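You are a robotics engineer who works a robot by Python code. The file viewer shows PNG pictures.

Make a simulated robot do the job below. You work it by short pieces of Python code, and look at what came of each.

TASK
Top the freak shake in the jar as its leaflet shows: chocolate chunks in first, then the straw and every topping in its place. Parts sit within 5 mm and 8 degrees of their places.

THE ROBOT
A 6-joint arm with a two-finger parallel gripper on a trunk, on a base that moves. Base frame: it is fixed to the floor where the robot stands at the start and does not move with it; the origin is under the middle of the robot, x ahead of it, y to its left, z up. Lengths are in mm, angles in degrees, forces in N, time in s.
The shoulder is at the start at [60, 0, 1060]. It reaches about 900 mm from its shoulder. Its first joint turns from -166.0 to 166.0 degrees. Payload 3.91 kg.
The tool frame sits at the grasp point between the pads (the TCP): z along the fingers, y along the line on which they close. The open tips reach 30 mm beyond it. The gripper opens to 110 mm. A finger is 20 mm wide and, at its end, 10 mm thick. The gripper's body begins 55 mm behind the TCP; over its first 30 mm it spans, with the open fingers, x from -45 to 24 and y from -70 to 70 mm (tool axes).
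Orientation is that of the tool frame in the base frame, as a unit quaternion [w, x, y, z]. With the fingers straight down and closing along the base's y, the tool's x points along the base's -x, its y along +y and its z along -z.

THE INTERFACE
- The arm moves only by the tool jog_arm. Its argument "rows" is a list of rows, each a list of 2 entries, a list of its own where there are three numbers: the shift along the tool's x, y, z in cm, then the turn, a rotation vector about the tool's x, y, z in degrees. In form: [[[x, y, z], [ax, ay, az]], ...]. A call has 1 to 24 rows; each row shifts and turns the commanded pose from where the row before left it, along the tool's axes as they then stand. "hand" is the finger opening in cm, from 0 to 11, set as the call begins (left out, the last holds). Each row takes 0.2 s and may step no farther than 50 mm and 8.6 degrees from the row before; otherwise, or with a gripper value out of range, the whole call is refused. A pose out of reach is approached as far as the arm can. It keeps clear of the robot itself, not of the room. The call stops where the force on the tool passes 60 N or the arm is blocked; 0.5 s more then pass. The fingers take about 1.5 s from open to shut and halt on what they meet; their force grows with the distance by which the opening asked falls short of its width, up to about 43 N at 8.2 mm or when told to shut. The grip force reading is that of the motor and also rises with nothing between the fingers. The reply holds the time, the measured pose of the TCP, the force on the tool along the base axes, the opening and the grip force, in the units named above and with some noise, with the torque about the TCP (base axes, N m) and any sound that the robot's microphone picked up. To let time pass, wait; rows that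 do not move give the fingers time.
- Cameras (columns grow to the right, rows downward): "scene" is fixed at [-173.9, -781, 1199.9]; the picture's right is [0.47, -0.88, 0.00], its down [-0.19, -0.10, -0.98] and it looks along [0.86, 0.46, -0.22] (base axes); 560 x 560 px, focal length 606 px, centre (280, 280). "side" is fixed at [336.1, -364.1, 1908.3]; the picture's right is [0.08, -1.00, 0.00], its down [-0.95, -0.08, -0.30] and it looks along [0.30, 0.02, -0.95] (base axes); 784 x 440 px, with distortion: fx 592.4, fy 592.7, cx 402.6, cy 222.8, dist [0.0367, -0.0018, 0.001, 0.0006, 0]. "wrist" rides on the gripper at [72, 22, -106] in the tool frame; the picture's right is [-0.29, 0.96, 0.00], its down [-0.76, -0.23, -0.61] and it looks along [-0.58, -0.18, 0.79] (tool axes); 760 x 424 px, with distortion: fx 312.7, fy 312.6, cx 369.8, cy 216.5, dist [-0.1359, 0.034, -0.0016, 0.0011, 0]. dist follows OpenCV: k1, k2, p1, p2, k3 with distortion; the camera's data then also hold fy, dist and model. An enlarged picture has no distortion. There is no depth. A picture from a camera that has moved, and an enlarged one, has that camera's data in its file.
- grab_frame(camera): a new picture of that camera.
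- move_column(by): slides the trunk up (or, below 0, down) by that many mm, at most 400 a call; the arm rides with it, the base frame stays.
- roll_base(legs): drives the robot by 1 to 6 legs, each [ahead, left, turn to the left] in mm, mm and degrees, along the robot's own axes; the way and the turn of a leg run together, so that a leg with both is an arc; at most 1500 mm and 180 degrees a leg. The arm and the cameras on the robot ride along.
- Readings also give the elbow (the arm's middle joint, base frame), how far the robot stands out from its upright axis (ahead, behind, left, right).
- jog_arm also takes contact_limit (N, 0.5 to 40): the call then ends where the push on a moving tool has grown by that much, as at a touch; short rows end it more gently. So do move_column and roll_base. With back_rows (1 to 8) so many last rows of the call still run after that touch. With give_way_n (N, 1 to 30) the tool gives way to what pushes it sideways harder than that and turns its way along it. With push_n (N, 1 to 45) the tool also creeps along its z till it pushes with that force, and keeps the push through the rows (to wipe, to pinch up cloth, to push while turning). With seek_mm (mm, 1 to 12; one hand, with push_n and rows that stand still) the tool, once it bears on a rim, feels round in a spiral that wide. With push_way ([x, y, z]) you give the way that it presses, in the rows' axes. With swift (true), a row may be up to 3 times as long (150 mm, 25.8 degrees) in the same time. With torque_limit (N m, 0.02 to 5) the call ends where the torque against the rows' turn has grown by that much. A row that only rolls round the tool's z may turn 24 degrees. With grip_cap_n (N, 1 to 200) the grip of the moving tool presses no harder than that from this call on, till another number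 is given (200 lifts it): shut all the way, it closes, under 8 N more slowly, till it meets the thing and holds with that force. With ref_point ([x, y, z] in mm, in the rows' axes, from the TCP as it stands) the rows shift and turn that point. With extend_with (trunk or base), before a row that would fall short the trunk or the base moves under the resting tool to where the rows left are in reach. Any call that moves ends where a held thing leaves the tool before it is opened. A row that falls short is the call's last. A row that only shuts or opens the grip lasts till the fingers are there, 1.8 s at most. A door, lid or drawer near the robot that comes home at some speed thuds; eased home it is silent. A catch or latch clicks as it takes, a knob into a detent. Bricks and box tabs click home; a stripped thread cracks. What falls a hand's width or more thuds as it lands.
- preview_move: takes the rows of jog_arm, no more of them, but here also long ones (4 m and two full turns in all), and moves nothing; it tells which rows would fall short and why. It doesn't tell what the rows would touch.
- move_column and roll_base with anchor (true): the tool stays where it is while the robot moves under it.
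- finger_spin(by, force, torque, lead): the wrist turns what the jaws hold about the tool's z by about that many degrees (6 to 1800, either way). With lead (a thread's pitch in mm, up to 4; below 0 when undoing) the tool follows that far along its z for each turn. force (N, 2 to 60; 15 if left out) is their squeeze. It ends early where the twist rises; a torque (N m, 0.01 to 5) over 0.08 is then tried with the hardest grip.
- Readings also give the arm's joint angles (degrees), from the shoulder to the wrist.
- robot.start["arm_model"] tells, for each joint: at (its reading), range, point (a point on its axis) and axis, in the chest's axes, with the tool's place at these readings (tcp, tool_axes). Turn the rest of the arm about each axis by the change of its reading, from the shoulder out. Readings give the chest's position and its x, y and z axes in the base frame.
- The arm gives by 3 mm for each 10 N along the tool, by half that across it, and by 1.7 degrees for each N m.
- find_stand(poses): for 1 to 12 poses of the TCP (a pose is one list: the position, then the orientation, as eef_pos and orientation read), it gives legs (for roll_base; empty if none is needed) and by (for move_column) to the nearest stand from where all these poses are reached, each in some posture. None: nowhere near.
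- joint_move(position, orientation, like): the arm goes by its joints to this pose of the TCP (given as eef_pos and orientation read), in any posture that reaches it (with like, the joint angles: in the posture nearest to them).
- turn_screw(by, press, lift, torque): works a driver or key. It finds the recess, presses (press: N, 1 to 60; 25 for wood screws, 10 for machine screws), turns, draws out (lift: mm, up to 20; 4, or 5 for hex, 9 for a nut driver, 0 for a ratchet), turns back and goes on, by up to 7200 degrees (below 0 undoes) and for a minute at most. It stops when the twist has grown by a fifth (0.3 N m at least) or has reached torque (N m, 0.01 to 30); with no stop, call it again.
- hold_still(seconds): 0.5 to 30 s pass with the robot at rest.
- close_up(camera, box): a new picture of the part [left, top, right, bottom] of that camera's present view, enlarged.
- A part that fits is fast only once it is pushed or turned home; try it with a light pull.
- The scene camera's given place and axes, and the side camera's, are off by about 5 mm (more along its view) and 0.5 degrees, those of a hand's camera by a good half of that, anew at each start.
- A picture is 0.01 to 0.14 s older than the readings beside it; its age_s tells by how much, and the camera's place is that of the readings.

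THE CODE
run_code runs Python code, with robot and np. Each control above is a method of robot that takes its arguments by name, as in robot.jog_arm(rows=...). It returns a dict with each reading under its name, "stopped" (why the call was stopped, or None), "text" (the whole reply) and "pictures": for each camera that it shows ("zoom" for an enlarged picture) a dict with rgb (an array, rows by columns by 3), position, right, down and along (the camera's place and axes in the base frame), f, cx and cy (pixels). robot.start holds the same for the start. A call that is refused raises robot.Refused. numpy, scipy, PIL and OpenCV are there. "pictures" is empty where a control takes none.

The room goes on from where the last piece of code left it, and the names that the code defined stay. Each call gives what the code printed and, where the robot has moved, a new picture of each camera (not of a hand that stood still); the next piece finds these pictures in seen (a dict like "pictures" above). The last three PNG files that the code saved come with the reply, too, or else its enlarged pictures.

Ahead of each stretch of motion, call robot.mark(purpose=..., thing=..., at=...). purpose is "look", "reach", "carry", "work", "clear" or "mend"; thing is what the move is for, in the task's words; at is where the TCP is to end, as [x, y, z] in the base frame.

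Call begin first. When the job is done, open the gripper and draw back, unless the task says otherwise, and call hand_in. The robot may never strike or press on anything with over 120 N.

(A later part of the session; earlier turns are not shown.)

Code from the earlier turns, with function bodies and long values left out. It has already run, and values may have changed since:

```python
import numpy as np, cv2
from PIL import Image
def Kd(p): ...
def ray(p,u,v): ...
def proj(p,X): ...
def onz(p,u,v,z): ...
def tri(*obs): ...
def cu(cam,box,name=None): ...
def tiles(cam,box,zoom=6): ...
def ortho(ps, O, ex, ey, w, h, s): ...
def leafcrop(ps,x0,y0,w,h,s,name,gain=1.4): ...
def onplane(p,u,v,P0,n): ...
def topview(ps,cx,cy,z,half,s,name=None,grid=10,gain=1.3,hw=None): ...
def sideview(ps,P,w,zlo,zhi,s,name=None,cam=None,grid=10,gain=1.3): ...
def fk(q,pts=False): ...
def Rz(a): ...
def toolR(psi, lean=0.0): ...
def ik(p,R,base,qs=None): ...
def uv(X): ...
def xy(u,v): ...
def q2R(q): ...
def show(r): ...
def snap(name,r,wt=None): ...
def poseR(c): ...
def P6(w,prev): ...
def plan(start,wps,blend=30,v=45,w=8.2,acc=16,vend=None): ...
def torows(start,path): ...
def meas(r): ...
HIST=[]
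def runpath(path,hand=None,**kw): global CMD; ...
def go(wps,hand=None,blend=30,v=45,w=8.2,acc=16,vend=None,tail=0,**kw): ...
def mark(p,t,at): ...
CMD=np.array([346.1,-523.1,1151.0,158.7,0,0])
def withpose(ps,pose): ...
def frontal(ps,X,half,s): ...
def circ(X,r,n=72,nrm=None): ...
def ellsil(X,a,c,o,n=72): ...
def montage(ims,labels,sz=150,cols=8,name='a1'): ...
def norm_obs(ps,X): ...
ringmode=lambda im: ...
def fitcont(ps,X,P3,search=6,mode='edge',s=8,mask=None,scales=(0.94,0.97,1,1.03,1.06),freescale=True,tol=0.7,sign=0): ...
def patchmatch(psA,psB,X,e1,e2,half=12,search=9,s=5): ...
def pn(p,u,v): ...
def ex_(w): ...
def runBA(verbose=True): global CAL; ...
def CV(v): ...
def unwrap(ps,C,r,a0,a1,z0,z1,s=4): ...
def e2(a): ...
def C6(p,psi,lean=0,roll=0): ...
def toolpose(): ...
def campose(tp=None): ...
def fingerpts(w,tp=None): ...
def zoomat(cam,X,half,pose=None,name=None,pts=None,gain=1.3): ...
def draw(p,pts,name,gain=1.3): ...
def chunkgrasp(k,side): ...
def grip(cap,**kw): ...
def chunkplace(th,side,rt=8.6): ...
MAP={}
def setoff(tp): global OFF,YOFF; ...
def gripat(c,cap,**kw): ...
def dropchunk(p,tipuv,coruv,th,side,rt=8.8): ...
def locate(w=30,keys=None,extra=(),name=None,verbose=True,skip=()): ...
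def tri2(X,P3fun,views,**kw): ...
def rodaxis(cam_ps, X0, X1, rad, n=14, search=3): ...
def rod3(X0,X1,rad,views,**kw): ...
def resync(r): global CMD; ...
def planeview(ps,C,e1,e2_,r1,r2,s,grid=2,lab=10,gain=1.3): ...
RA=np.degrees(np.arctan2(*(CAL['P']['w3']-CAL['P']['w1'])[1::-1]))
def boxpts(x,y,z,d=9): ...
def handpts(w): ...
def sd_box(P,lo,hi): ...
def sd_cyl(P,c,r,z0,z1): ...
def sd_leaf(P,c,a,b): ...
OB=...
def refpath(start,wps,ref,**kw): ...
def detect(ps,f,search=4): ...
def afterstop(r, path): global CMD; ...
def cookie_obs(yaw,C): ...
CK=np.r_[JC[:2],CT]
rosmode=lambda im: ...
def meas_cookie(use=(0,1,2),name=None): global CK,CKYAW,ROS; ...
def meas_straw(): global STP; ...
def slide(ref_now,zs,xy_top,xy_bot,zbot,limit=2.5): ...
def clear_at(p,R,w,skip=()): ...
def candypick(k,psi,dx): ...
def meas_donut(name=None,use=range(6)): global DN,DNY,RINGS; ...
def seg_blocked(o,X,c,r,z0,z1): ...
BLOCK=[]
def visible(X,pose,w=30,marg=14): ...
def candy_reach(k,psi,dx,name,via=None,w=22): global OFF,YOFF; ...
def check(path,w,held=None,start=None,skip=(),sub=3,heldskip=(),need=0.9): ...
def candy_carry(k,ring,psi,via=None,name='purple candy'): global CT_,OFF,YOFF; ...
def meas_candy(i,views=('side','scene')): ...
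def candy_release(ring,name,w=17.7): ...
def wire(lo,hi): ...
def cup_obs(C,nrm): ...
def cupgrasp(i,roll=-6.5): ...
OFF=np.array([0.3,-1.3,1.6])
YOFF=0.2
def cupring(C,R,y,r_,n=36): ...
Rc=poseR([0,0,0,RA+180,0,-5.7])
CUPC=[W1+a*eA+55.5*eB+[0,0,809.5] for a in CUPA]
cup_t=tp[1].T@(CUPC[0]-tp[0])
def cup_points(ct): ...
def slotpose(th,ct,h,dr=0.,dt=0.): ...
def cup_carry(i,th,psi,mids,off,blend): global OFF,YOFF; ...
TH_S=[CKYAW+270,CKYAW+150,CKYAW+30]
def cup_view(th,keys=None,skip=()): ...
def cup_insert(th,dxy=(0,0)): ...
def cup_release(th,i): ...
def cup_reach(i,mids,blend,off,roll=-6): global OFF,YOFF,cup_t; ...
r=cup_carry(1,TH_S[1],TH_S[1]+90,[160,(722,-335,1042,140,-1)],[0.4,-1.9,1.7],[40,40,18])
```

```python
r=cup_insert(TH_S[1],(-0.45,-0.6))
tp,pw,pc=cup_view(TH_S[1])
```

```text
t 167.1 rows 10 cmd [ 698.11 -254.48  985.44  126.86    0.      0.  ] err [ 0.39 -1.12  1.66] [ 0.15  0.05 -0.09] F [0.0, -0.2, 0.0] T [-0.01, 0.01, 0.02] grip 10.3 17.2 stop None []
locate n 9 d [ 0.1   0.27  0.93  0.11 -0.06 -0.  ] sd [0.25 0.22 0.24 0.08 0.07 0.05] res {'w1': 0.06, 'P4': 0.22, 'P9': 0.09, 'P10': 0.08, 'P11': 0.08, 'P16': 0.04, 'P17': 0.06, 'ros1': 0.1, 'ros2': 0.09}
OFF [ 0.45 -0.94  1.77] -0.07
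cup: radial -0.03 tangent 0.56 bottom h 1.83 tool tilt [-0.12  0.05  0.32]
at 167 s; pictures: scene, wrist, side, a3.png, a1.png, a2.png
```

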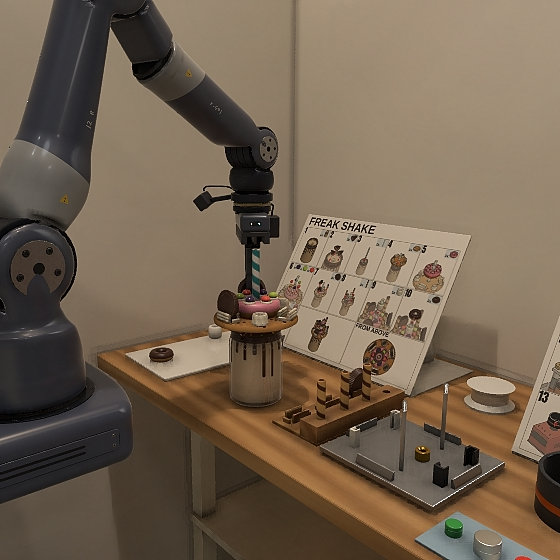

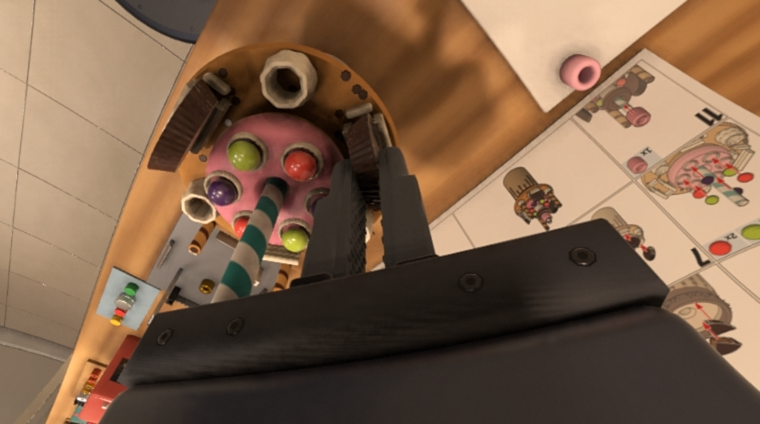

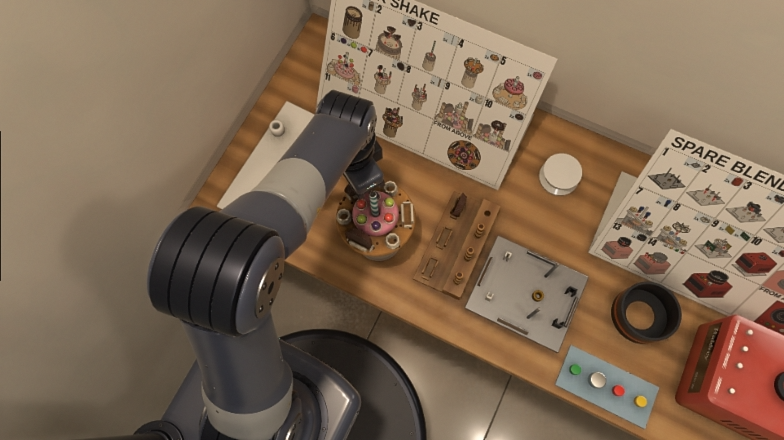

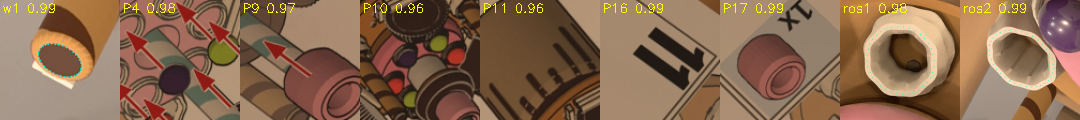

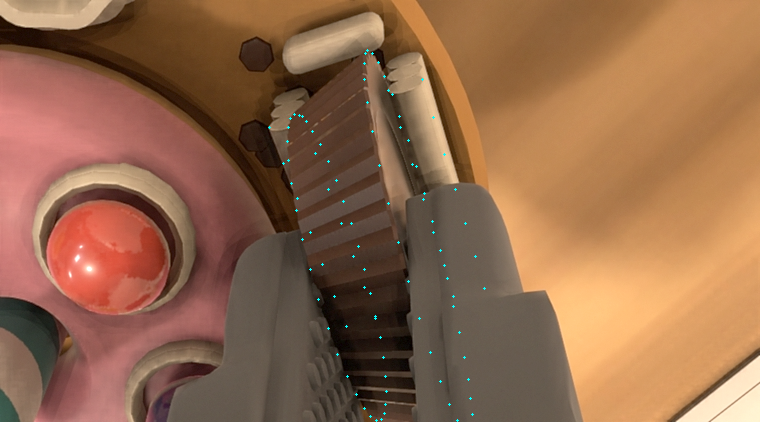

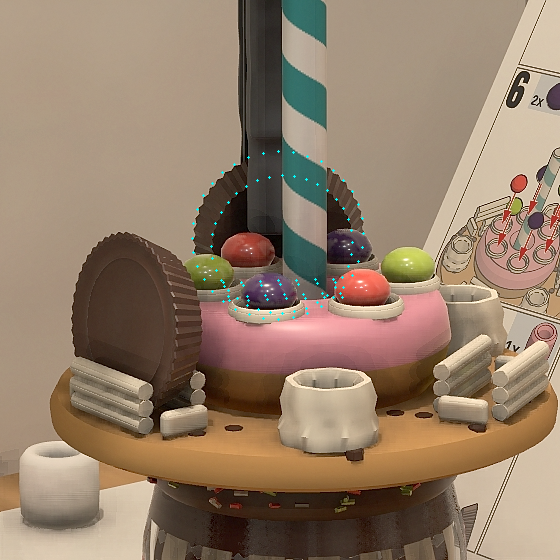

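```python
cup_release(TH_S[1],1)
r=cup_reach(2,[(725,-320,1036,140,-1)],[20,40,50],[0.6,-1.2,0.7])
```

```text
t 167.7 rows 1 cmd [ 698.11 -254.48  985.44  126.86    0.      0.  ] err [ 0.99 -0.82  1.76] [ 0.15  0.05 -0.09] F [-0.2, 0.5, -1.3] T [0.0, 0.02, 0.0] grip 20.4 0.0 stop None [('mean force', [0.09, 0.18, 0.1])]
rows 13 joint margin 47 {('hand', 'straw'): (10.8, 0), ('hand', 'cookie'): (14.6, 12), ('hand', 'donut'): (5.3, 0), ('hand', 'c2'): (4.4, 0), ('hand', 'c3'): (5.5, 0), ('hand', 'cup2'): (4.6, 12), ('hand', 'rack'): (12.9, 12), ('hand', 'pc1'): (3.7, 0)}
t 170.6 rows 13 cmd [ 727.06 -444.32  844.11  159.5     0.     -6.  ] err [ 1.14 -0.88  0.89] [ 0.05 -0.08 -0.16] F [0.2, -0.6, -0.1] T [0.0, 0.0, -0.04] grip 20.4 0.0 stop None []
locate n 2 d [ 0.21 -0.11  0.79  0.04 -0.04 -0.07] sd [0.23 0.5  0.57 0.19 0.18 0.14] res {'w3': 0.01, 'P10': 0.03}
OFF [ 0.81 -1.31  1.49] -0.22
cup in tool [ 0.26 -0.09 36.29]
at 171 s; pictures: scene, wrist, side, b1.png, a3.png, a1.png
```

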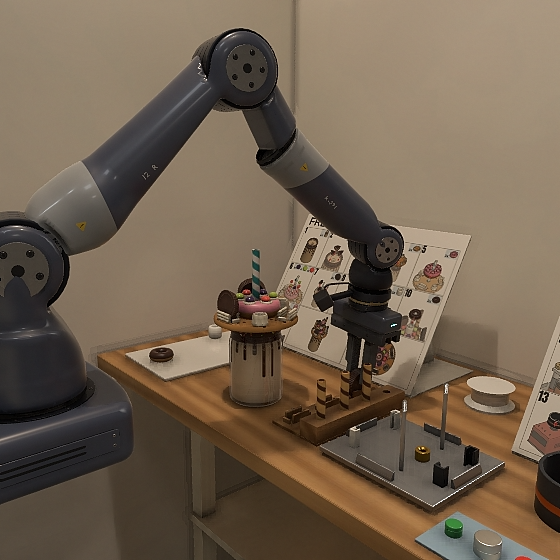

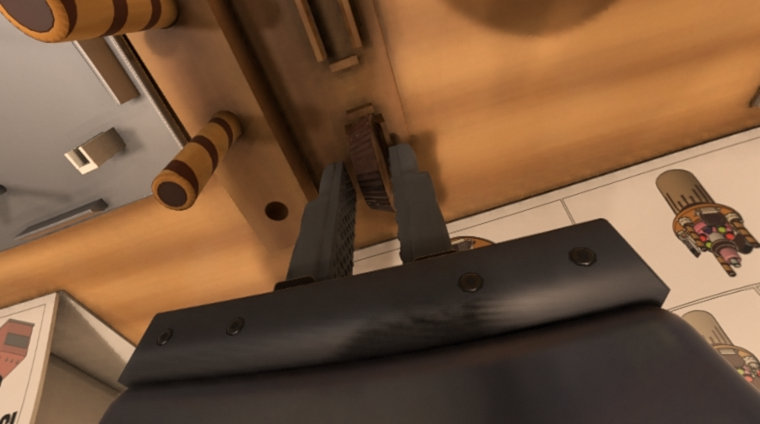

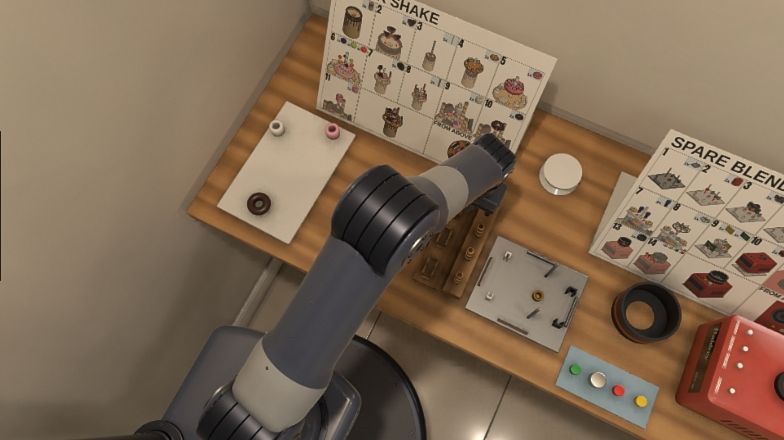

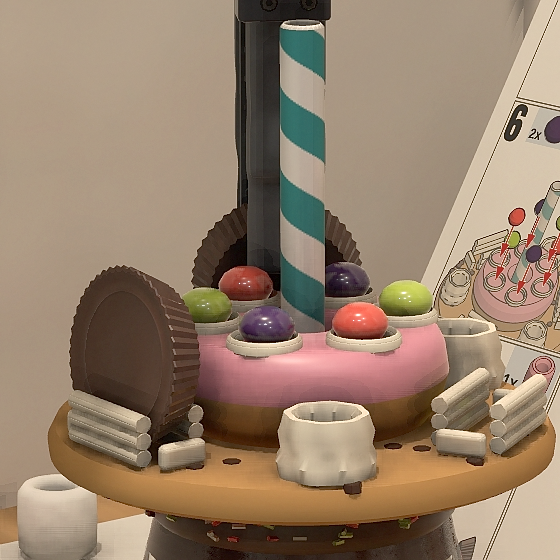

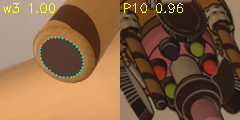

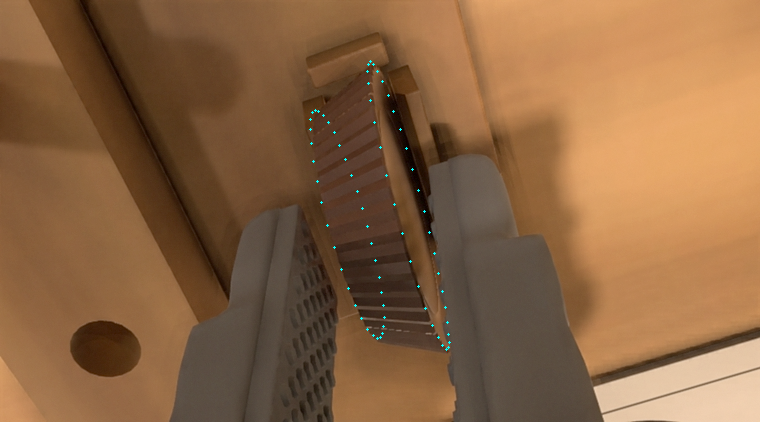

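```python
assert abs(cup_t[1])<1.5 and np.linalg.norm(r['force'])<3
r=grip(15); cup_t[1]=0
assert 9<r['grip_width']<12
r=cup_carry(2,TH_S[2],TH_S[2]+90,[70,(708,-418,1015,100,-2)],[0.4,-1.3,1.6],[30,50,18])
tp,pw,pc=cup_view(TH_S[2])
```

```text
t 171.8 rows 1 cmd [ 727.06 -444.32  844.11  159.5     0.     -6.  ] err [ 1.14 -0.98  1.09] [ 0.45  0.2  -0.14] F [0.4, 0.9, -0.1] T [0.01, -0.01, 0.02] grip 10.4 12.9 stop None [('mean force', [-0.04, 0.3, 0.14])]
rows 26 joint margin 26 {('hand', 'cookie'): (17.4, 0), ('hand', 'rack'): (17.3, 0), ('held', 'cookie'): (4.7, 25), ('held', 'donut'): (9.2, 25), ('held', 'c1'): (17.1, 25), ('held', 'c0'): (18.2, 25)}
t 174.9 rows 13 cmd [ 696.28 -398.83 1016.55   78.2     0.     -1.64] err [-0.48 -0.07  2.15] [ 0.24 -0.1  -0.05] F [0.4, -0.2, -0.5] T [-0.04, 0.04, 0.03] grip 10.4 13.1 stop None []
t 177.7 rows 13 cmd [ 660.96 -341.89 1004.18    6.86    0.      0.  ] err [ 1.24 -2.11  1.12] [-0.01  0.23  0.02] F [0.7, 0.4, -0.7] T [-0.02, 0.0, 0.0] grip 10.4 12.9 stop None []
locate n 6 d [-0.06 -0.24 -0.53 -0.15  0.27 -0.22] sd [0.33 0.3  0.33 0.1  0.17 0.08] res {'w1': 0.1, 'w2': 0.17, 'w3': 0.13, 'bush': 0.23, 'ros1': 0.11, 'ros0': 0.27}
OFF [ 0.34 -1.54  1.07] 0.03
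cup: radial 0.3 tangent -0.27 bottom h 18.47 tool tilt [-0.11 -0.28  0.22]
at 178 s; pictures: scene, wrist, side, a3.png, a1.png, a2.png
```

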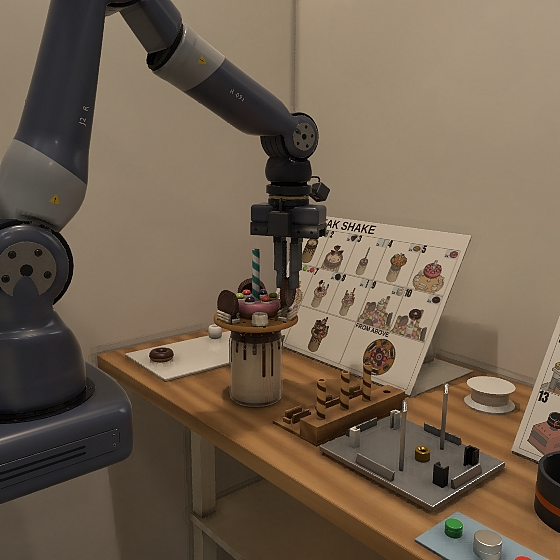

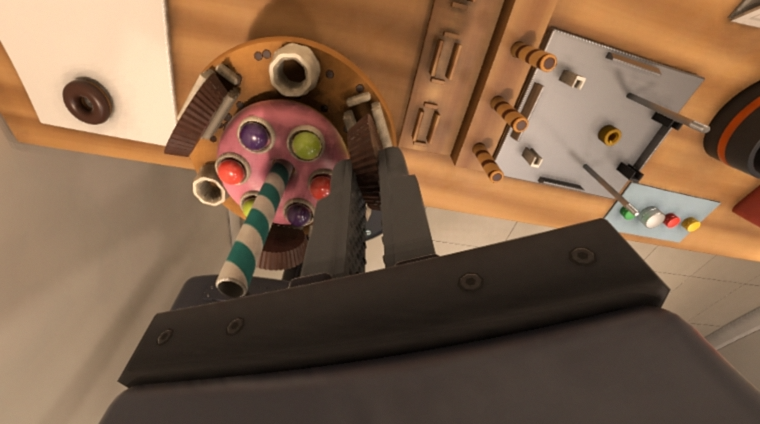

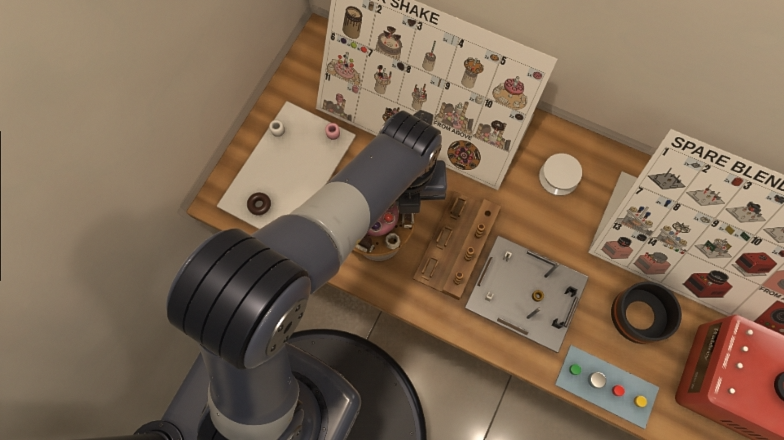

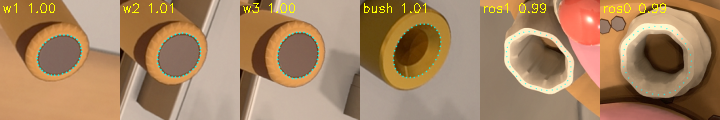

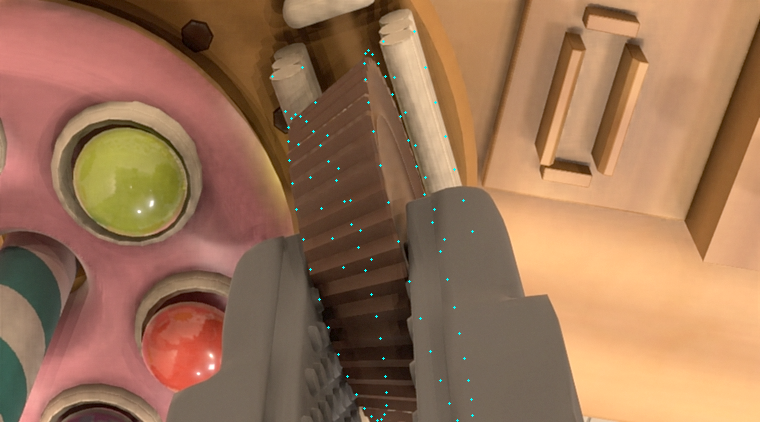

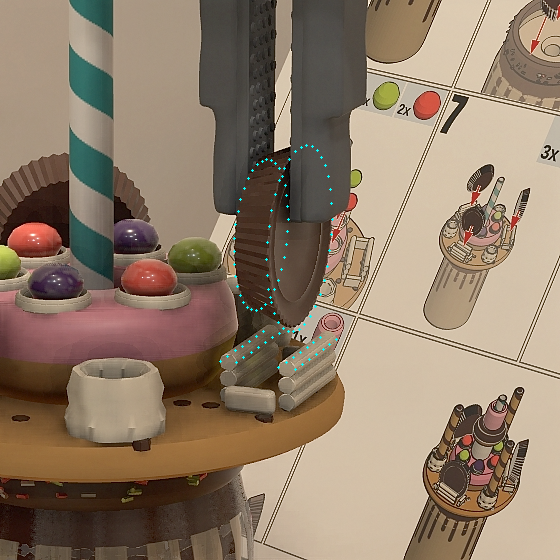

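```python
r=cup_insert(TH_S[2],(0.0,0.1))
tp,pw,pc=cup_view(TH_S[2])
```

```text
t 180.2 rows 10 cmd [ 660.96 -341.79  986.6     6.86    0.      0.  ] err [ 1.94 -0.51  1.8 ] [-0.01  0.11  0.02] F [0.5, -0.4, 0.3] T [0.0, -0.02, 0.0] grip 10.4 13.0 stop None []
locate n 6 d [ 0.21  0.04 -0.03 -0.15  0.23  0.04] sd [0.28 0.27 0.3  0.1  0.17 0.08] res {'w1': 0.08, 'w2': 0.16, 'w3': 0.13, 'bush': 0.24, 'ros1': 0.14, 'ros0': 0.26}
OFF [ 0.55 -1.5   1.04] 0.07
cup: radial 0.2 tangent -0.02 bottom h 0.87 tool tilt [-0.12 -0.24  0.18]
at 180 s; pictures: scene, wrist, side, a3.png, a1.png, a2.png
```

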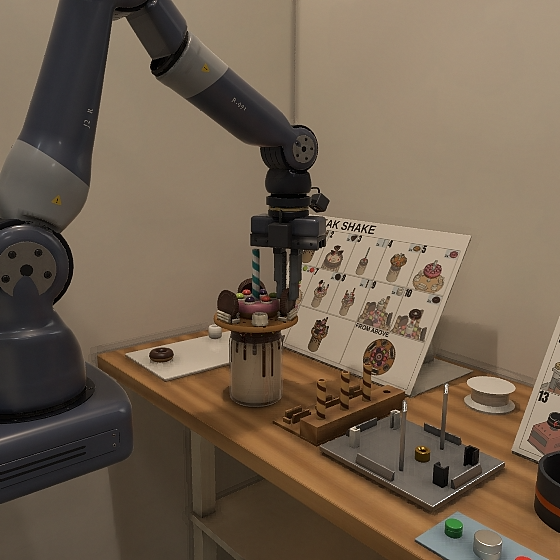

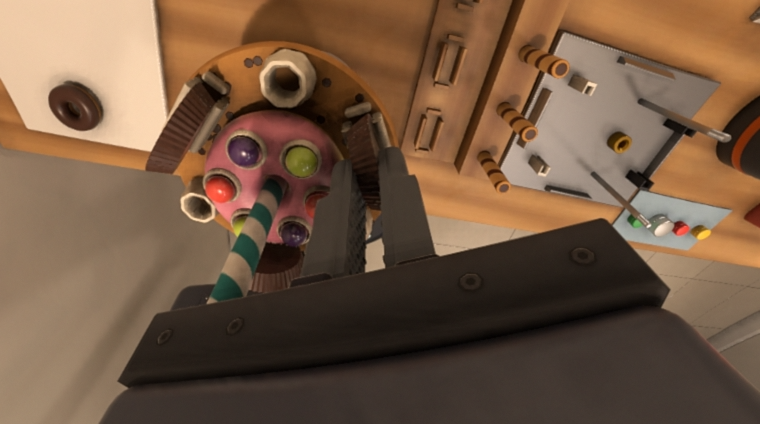

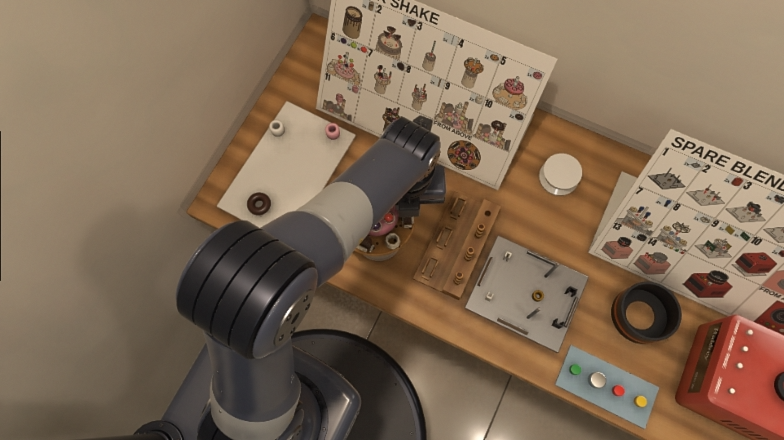

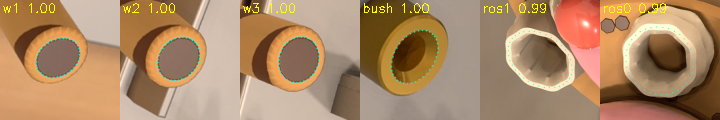

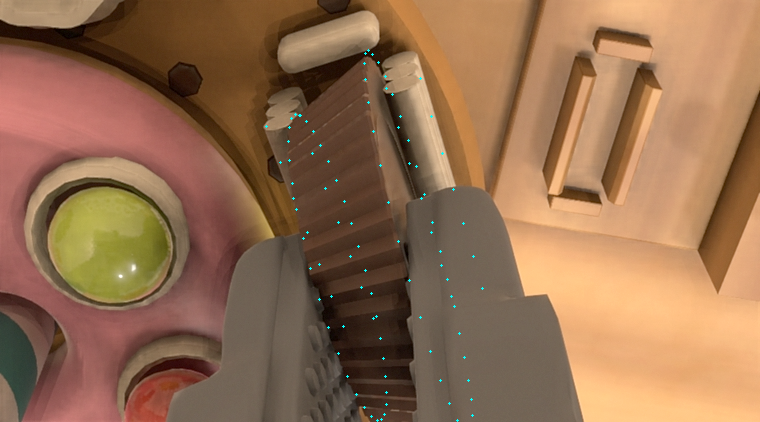

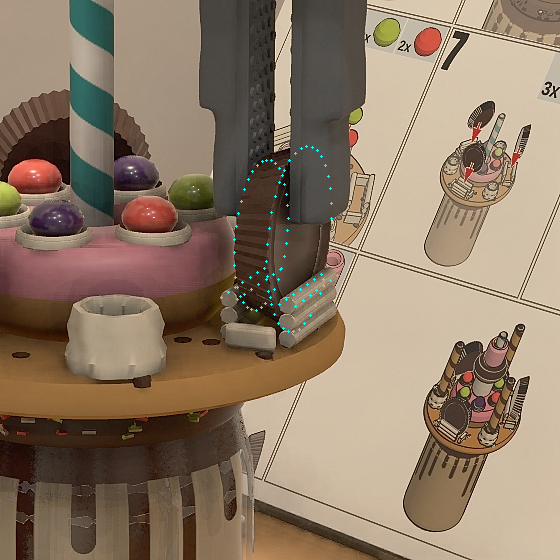

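```python
cup_release(TH_S[2],2)
WAF={k:CAL['P'][k].copy() for k in ('w1','w2','w3')}
def wafer_reach(k,psi,mids,blend,off,ztop=1035):
    global OFF,YOFF,waf_t
    g=WAF[k]+[0,0,7]; p0=CMD.copy(); OFF=np.array(off); YOFF=0.15 if p0[3]>psi else -0.15
    wps=[[p0[0],p0[1],ztop]]+[C6(m[:3],m[3]) for m in mids]+[C6([g[0],g[1],ztop-10],psi),C6(g,psi)]
    path=plan(CMD,wps,blend=blend,vend=7); check(path,22)
    mark('reach','wafer roll',g)
    r=runpath(path,hand=22 if abs(HIST[-1][1]['grip_width']-22)>3 else None)
    tp=locate(21,skip=('ros0','ros1','ros2'),name='a3'); setoff(tp)
    pw=zoomat('wrist',WAF[k]-[0,0,15],25); Xo,sc,res,vis=fitcont([pw],WAF[k],circ(WAF[k],4.45),search=2.5,scales=(1,))
    o=np.array(pw['position']); X=o+(Xo-o)*(WAF[k][2]-o[2])/(Xo[2]-o[2]); waf_t=tp[1].T@(X-tp[0]); print('wafer top in tool',waf_t,X-WAF[k])
    draw(pw,np.vstack([circ(X,4.45,16),fingerpts(21)]),'a1')
    return r
r=wafer_reach('w3',7,[],[20,60],[0.7,-1.3,1.0])
```

```text
t 180.9 rows 1 cmd [ 660.96 -341.79  986.6     6.86    0.      0.  ] err [ 1.14 -0.21  2.3 ] [-0.01  0.23  0.02] F [-0.1, -0.5, -0.6] T [0.0, 0.0, 0.0] grip 19.9 0.1 stop None [('mean force', [0.16, -0.07, -0.23])]
rows 11 joint margin 26 {('hand', 'straw'): (12.3, 0), ('hand', 'w3'): (4.7, 8), ('hand', 'donut'): (6.8, 0), ('hand', 'c1'): (4.4, 0), ('hand', 'c0'): (5.1, 0), ('hand', 'pc2'): (4.4, 0)}
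t 183.7 rows 11 cmd [ 668.97 -477.71  874.82    7.15    0.      0.  ] err [ 1.23 -3.09  1.68] [-0.01  0.23 -0.27] F [-0.2, -0.3, 0.8] T [0.0, 0.0, 0.0] grip 19.9 0.1 stop None []
locate n 1 d [-0.9  -0.34  0.53 -0.    0.   -0.  ] sd [0.9  0.29 1.33 0.2  0.2  0.3 ] res {'w3': 0.03}
OFF [-0.2  -1.64  1.53] -0.15
wafer top in tool [ 1.23 -0.31  7.53] [0.28 0.12 0.  ]
at 184 s; pictures: scene, wrist, side, b1.png, a3.png, a1.png
```

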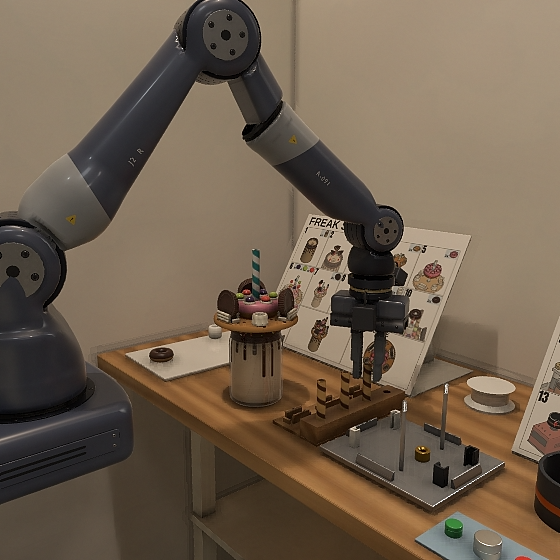

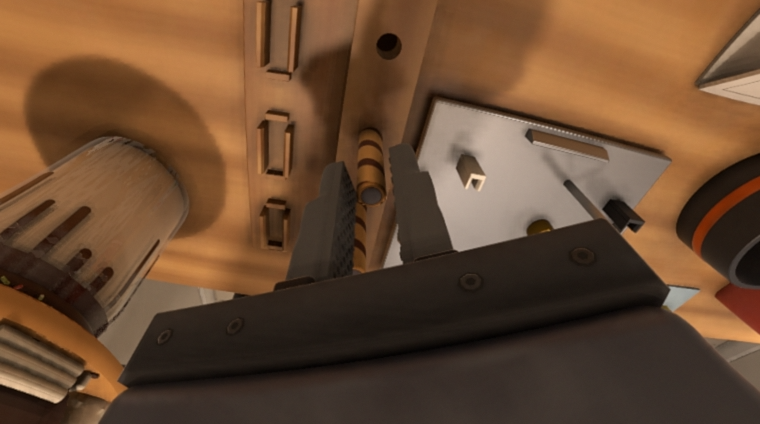

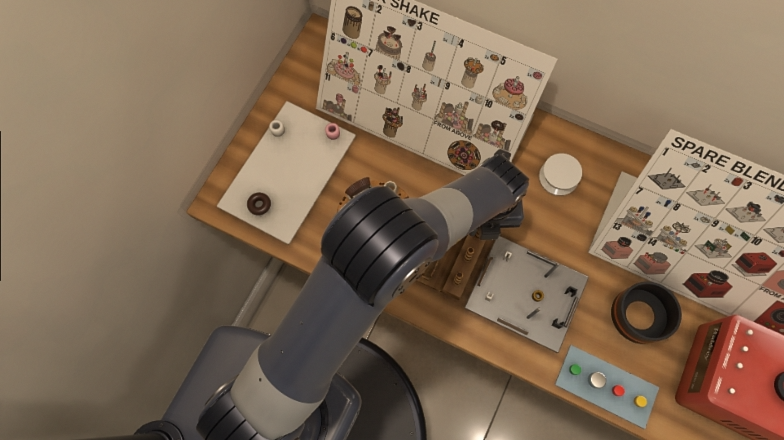

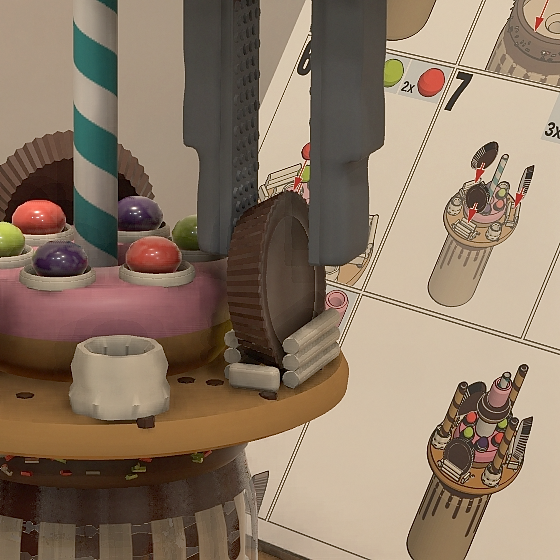

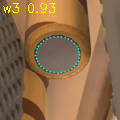

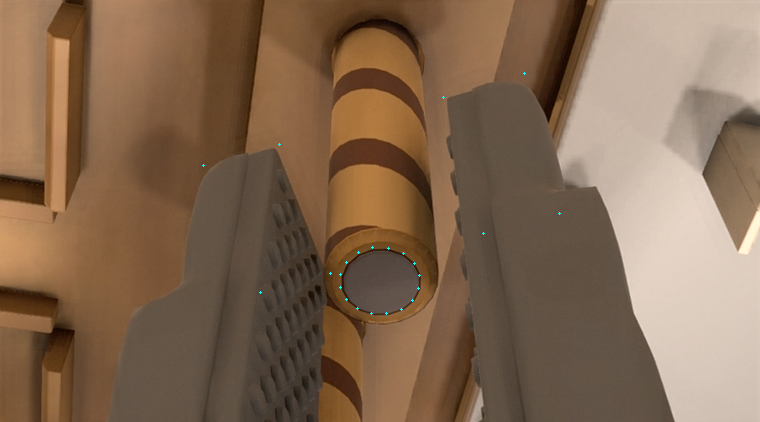

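```python
WL=84.0
def wafer_points(wt): return np.vstack([circ(wt+[0,0,z],6.5,16) for z in np.arange(0,WL+1,7)])
def wafer_carry(k,j,psi,mids,blend,off):
    global OFF,YOFF,waf_t
    waf_t[1]=0; p0=CMD.copy(); off0=OFF.copy(); OFF=np.array(off); YOFF=0.15 if p0[3]>psi else -0.15
    R=toolR(psi); t=ROS[j]+[0,0,7+WL]-R@waf_t
    wps=[[p0[0],p0[1],1060,p0[3]+0.2*(psi-p0[3])]]+[C6(m[:3],m[3]) for m in mids]+[C6([t[0],t[1],1082],psi),C6(t,psi)]
    path=plan(CMD,wps,blend=blend,acc=12,vend=6)
    try: check(path,12,wafer_points(waf_t),skip=(k,),heldskip=('rack','tray'),need=2)
    except AssertionError: OFF=off0; raise
    OB.pop(k); MAP.pop(k)
    r=grip(12); assert 11<r['grip_width']<14
    mark('carry','wafer roll',t-[0,0,22])
    return runpath(path)
def wafer_view(j):
    tp=locate(12,name='a3',skip=('ros%d'%j,)); setoff(tp)
    top=tp[0]+tp[1]@waf_t; bot=top+tp[1][:,2]*WL
    X0=bot+[0,0,8]; X1=bot+[0,0,52]
    pw=zoomat('wrist',bot+[0,0,15],25,campose(tp)); pc=zoomat('scene',bot+[0,0,15],45)
    A_,B_=rod3(X0,X1,6.5,[[pw],[pc]],n=6,search=2)
    b2=A_+(A_-B_)*8/44; print('pred bottom-rosette',bot-ROS[j],'seen',b2-ROS[j],'tilt',np.degrees((B_-A_)[:2]/44))
    pts=np.vstack([circ(b2,6.5,24),circ(ROS[j],9.9,24)]); draw(pw,pts,'a1'); draw(pc,pts,'a2')
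    return b2
r=wafer_carry('w3',0,25,[],[90,20],[0.45,-1.4,1.3])
b2=wafer_view(0)
```

```text
rows 14 joint margin 38 {('held', 'cookie'): (7.0, 13), ('held', 'donut'): (8.3, 13), ('held', 'c2'): (19.6, 13), ('held', 'c1'): (19.5, 13)}
t 184.7 rows 1 cmd [ 668.97 -477.71  874.82    7.15    0.      0.  ] err [ 1.23 -2.79  1.88] [ 0.11  0.12 -0.27] F [-0.5, -0.9, 1.0] T [0.0, 0.02, 0.03] grip 11.9 13.6 stop None [('mean force', [0.01, -0.28, 0.35])]
t 187.8 rows 14 cmd [ 703.92 -309.09 1038.81   25.15    0.      0.  ] err [ 0.78 -0.21  2.19] [-0.14  0.09 -0.19] F [0.3, -0.5, 0.1] T [0.01, 0.01, -0.01] grip 11.7 13.4 stop None []
locate n 4 d [-0.91  1.09  0.04 -0.35  0.11 -0.04] sd [0.56 0.44 0.61 0.12 0.18 0.1 ] res {'w1': 0.11, 'w2': 0.14, 'bush': 0.2, 'ros1': 0.05}
OFF [-0.46 -0.31  1.34] -0.19
 rod [ 0.17 -0.99  0.  ] 0.0 -0.0 0.01
 rod [-0.47  0.88  0.  ] -0.21 -0.01 0.03
pred bottom-rosette [-1.08  0.52  7.03] seen [-0.33  0.65  7.03] tilt [-0.79 -0.13]
at 188 s; pictures: scene, wrist, side, a3.png, a1.png, a2.png
```

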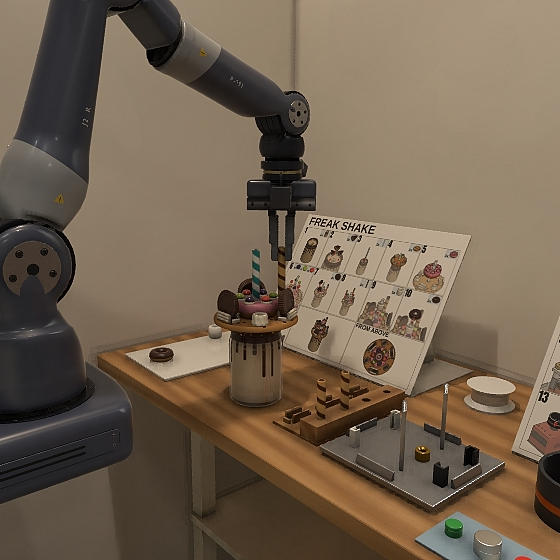

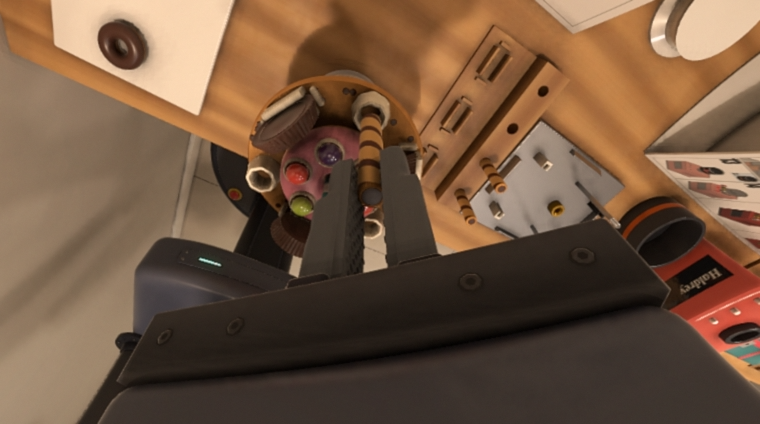

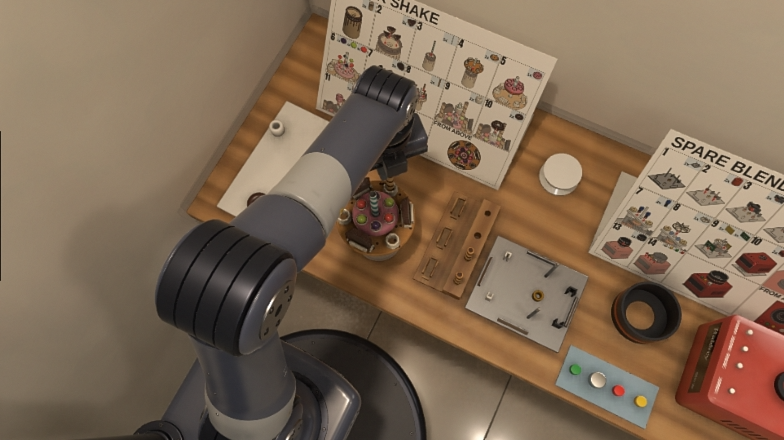

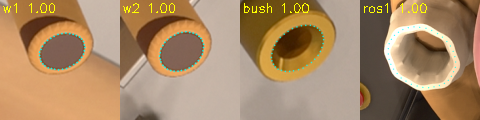

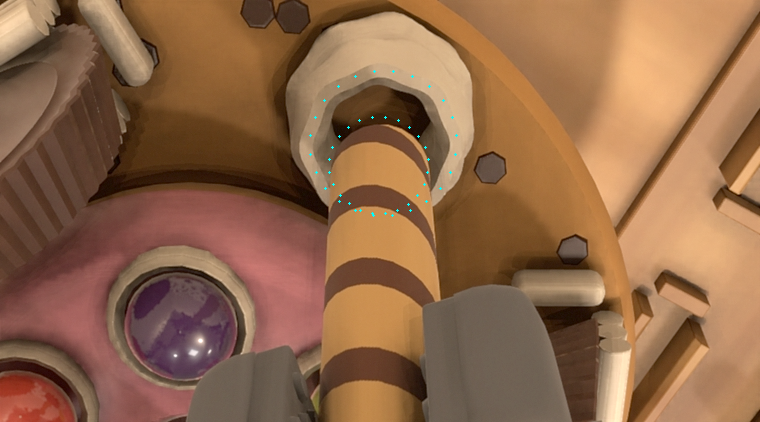

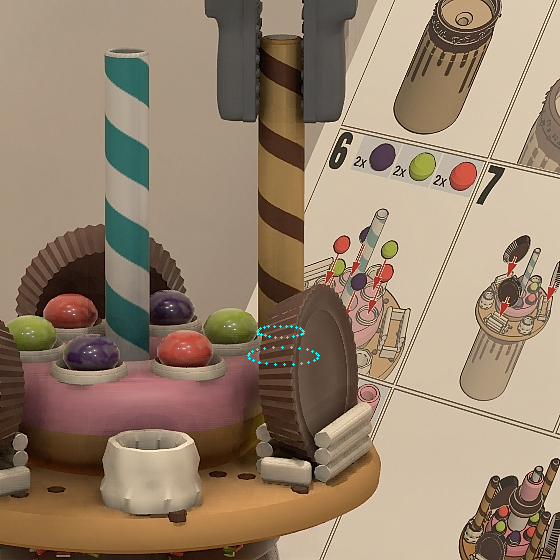

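```python
ps=zoomat('side',ROS[0],25); pw=zoomat('wrist',ROS[0]+[0,0,10],22); pc=zoomat('scene',ROS[0]+[0,0,40],45)
a=planeview([ps],ROS[0],e2(-90),e2(0),(-18,18),(-18,18),14,grid=1,lab=5); b=planeview([pw],ROS[0],e2(-90),e2(0),(-18,18),(-18,18),14,grid=1,lab=5)
a2_=planeview([ps],ROS[0]+[0,0,8],e2(-90),e2(0),(-18,18),(-18,18),14,grid=1,lab=5); b2_=planeview([pw],ROS[0]+[0,0,8],e2(-90),e2(0),(-18,18),(-18,18),14,grid=1,lab=5)
Image.fromarray(np.vstack([np.hstack([a,b]),np.hstack([a2_,b2_])])).save('a1.png')
A_,B_=rod3(b2+[0,0,6],b2+[0,0,46],6.5,[[pw],[ps],[pc]],n=6,search=2); print(A_-ROS[0],B_-ROS[0])
```

```text
rod [ 0.16 -0.99  0.  ] -0.42 -0.34 0.02
 rod [-0.15  0.99  0.  ] -0.47 -0.54 0.08
 rod [-0.47  0.88  0.  ] -0.09 0.13 0.03
[-0.21  0.63 13.03] [-1.07  0.42 53.03]
at 188 s; pictures: a1.png
```

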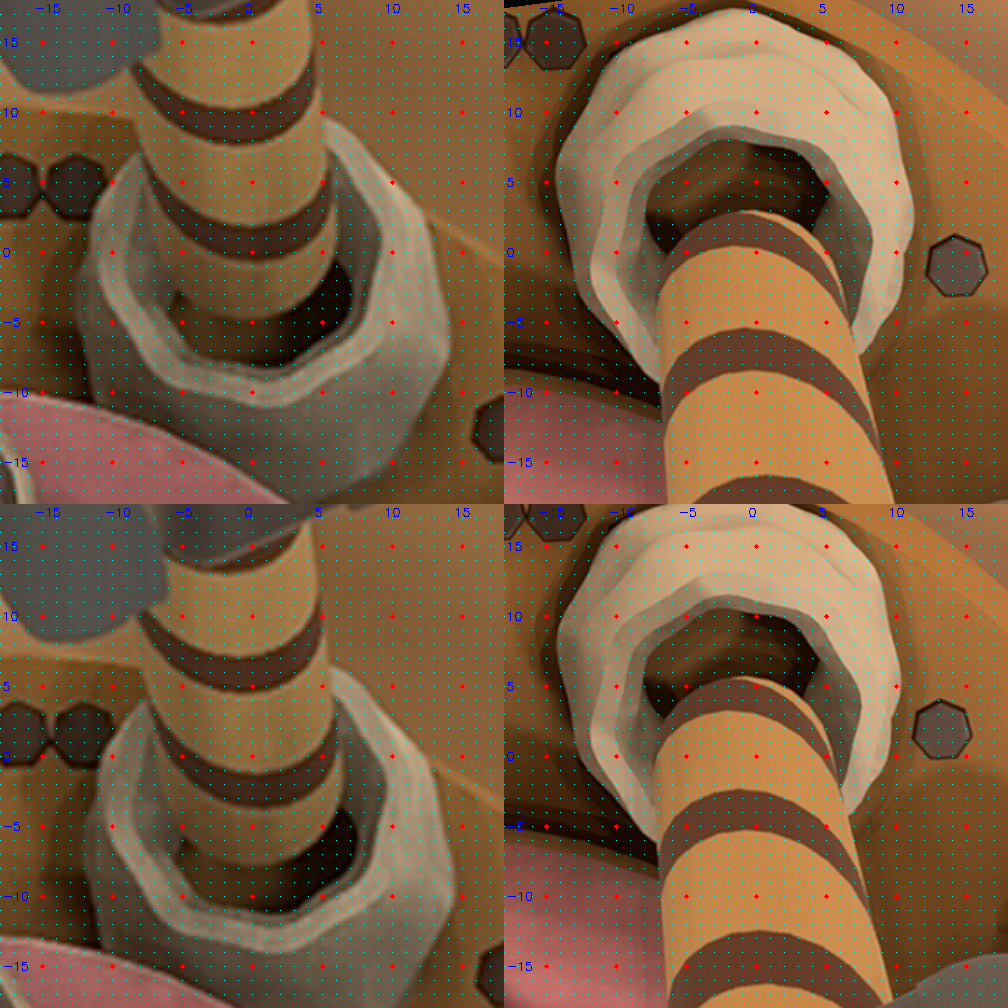

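```python
def wafer_insert(h0,dxy,hend=0.8):
    path=[]
    for h in [21,17.5,15,12.5,10,7.5,5,2.8,hend]:
        k=CMD.copy(); k[2]+=h-h0; k[:2]+=np.array(dxy)[:2]; path.append(k)
    r=runpath(path,contact_limit=2.0); afterstop(r,path); return r
r=wafer_insert(23.3,(0.9,0.1))
tp=locate(12,name='a3',skip=('ros0',)); setoff(tp)
top=tp[0]+tp[1]@waf_t; print('top h',top[2]-CK[2])
zoomat('side',ROS[0],25,name='a1'); zoomat('wrist',ROS[0],25,name='a2');
```

```text
t 190.7 rows 9 cmd [ 704.82 -308.99 1016.31   25.15    0.      0.  ] err [ 0.48 -0.61  1.69] [-0.14  0.09 -0.19] F [0.2, -0.2, 1.1] T [0.06, -0.06, 0.04] grip 11.7 13.2 stop stopped in row 9: the force on the tool changed by as much as was asked; the commanded pose now lies on the row's line, as far along as the tool got []
clock: 190.7
eef_pos: [705.3, -309.6, 1018.0]
orientation: [0.001, 0.976, 0.216, -0.001]
force: [0.2, -0.2, 1.1]
wrist_torque: [0.06, -0.06, 0.04]
grip_width: 11.7
grasp_force: 13.2
joint angles: [-0.8, 27.0, 0.0, 88.9, -0.1, 64.0, 134.6]
elbow: [434.0, -207.7, 1399.6]
joints allow a turn about the tool's z of: [30.0, -300.0]
trunk travel left (down, up): [-500.0, 90.0]
robot x, y, heading: [250.0, -138.3, -21.1]
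stands out: [580.0, 296.0, 296.0, 296.0]
chest position: [248.5, -135.9, 1059.2]
chest axes: [[0.9321, -0.3623, -0.0006], [0.3623, 0.9321, -0.0005], [0.0008, 0.0002, 1.0]]
stopped in row 9: the force on the tool changed by as much as was asked; the commanded pose now lies on the row's line, as far along as the tool got
locate n 2 d [ 0.65 -1.22  0.43 -0.14  0.01 -0.06] sd [0.56 0.65 0.62 0.18 0.19 0.16] res {'w2': 0.05, 'ros1': 0.04}
OFF [ 0.19 -1.54  1.77] -0.25
top h 85.15350607169682
at 191 s; pictures: scene, wrist, side, a3.png, a1.png, a2.png
```

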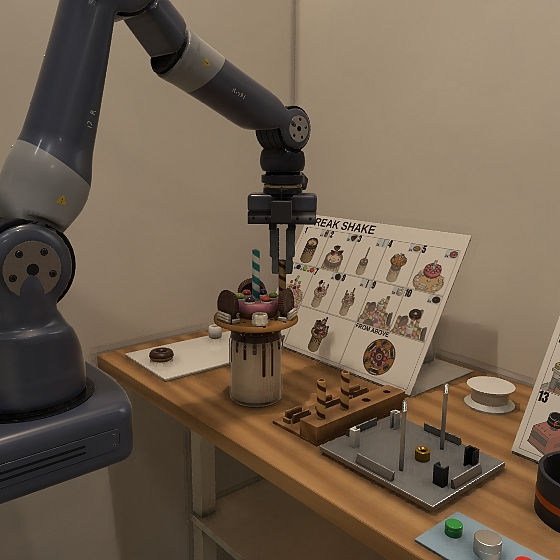

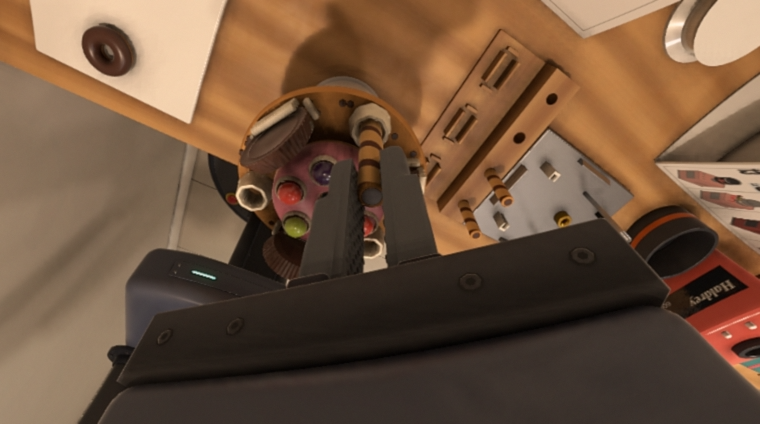

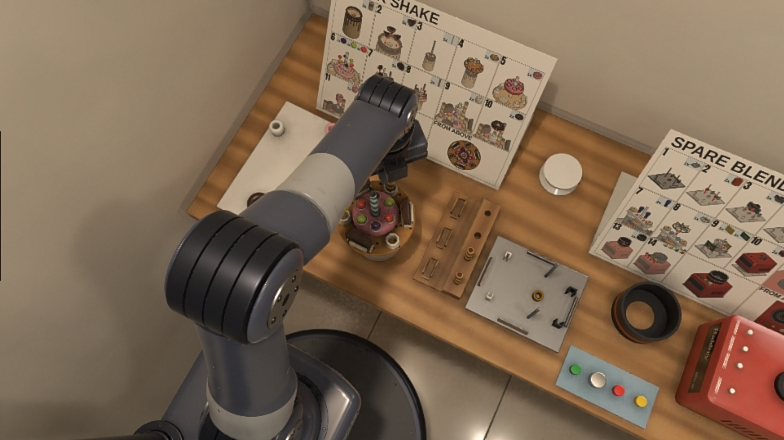

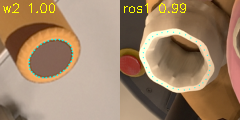

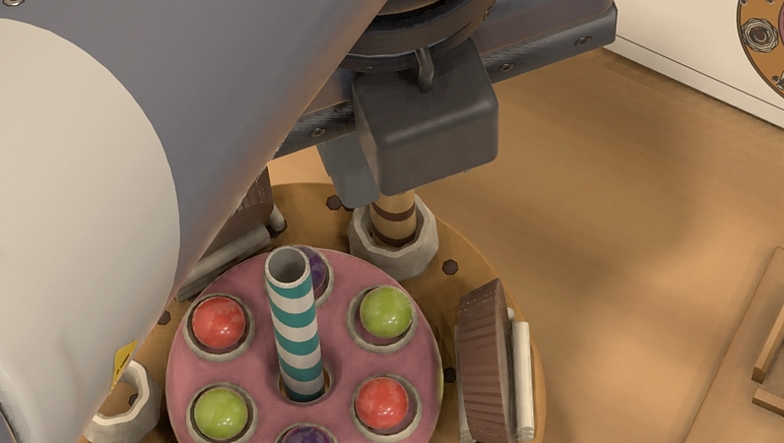

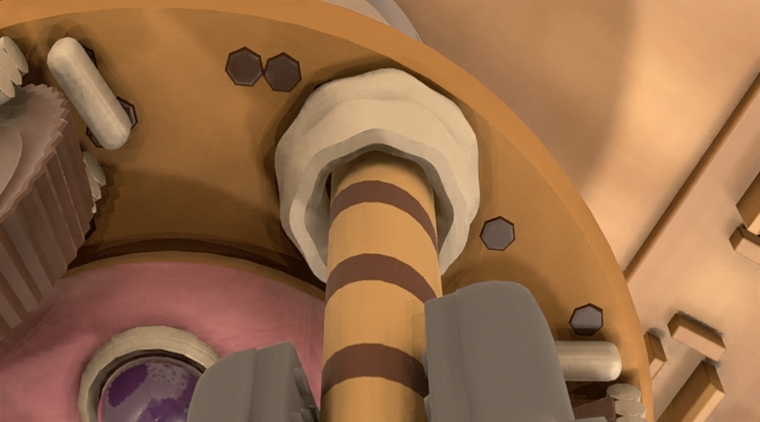

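```python
WL=85.0
def wafer_release(j):
    mark('clear','wafer roll',CMD[:3]+[0,0,45])
    r=runpath([CMD.copy()],hand=22)
    X=ROS[j].copy(); OB['pw%d'%j]=lambda P:sd_cyl(P,X,6.8,CK[2],CK[2]+85.5); BLOCK.append((X,12,CK[2]+16,CK[2]+88)); MAP.pop('ros%d'%j,None)
    top=X+[0,0,69]
    zoomat('scene',CK+[0,0,45],75,name='b1',pts=np.vstack([circ(top,6.5,16),circ(CK-[0,0,5.5],69.5,72)]+[circ(Y,9.9,16) for Y in ROS]))
    zoomat('wrist',top-[0,0,20],25,name='b2',pts=np.vstack([circ(top,4.45,16),circ(X,9.9,16)]))
wafer_release(0)
```

```text
t 191.3 rows 1 cmd [ 704.82 -308.99 1016.5    25.15    0.      0.  ] err [ 1.28 -0.21  1.4 ] [-0.14  0.09 -0.19] F [-0.5, 0.4, -1.0] T [0.0, 0.01, 0.03] grip 21.5 0.1 stop None [('mean force', [-0.12, 0.09, 0.85])]
at 191 s; pictures: scene, wrist, side, b1.png, b2.png
```

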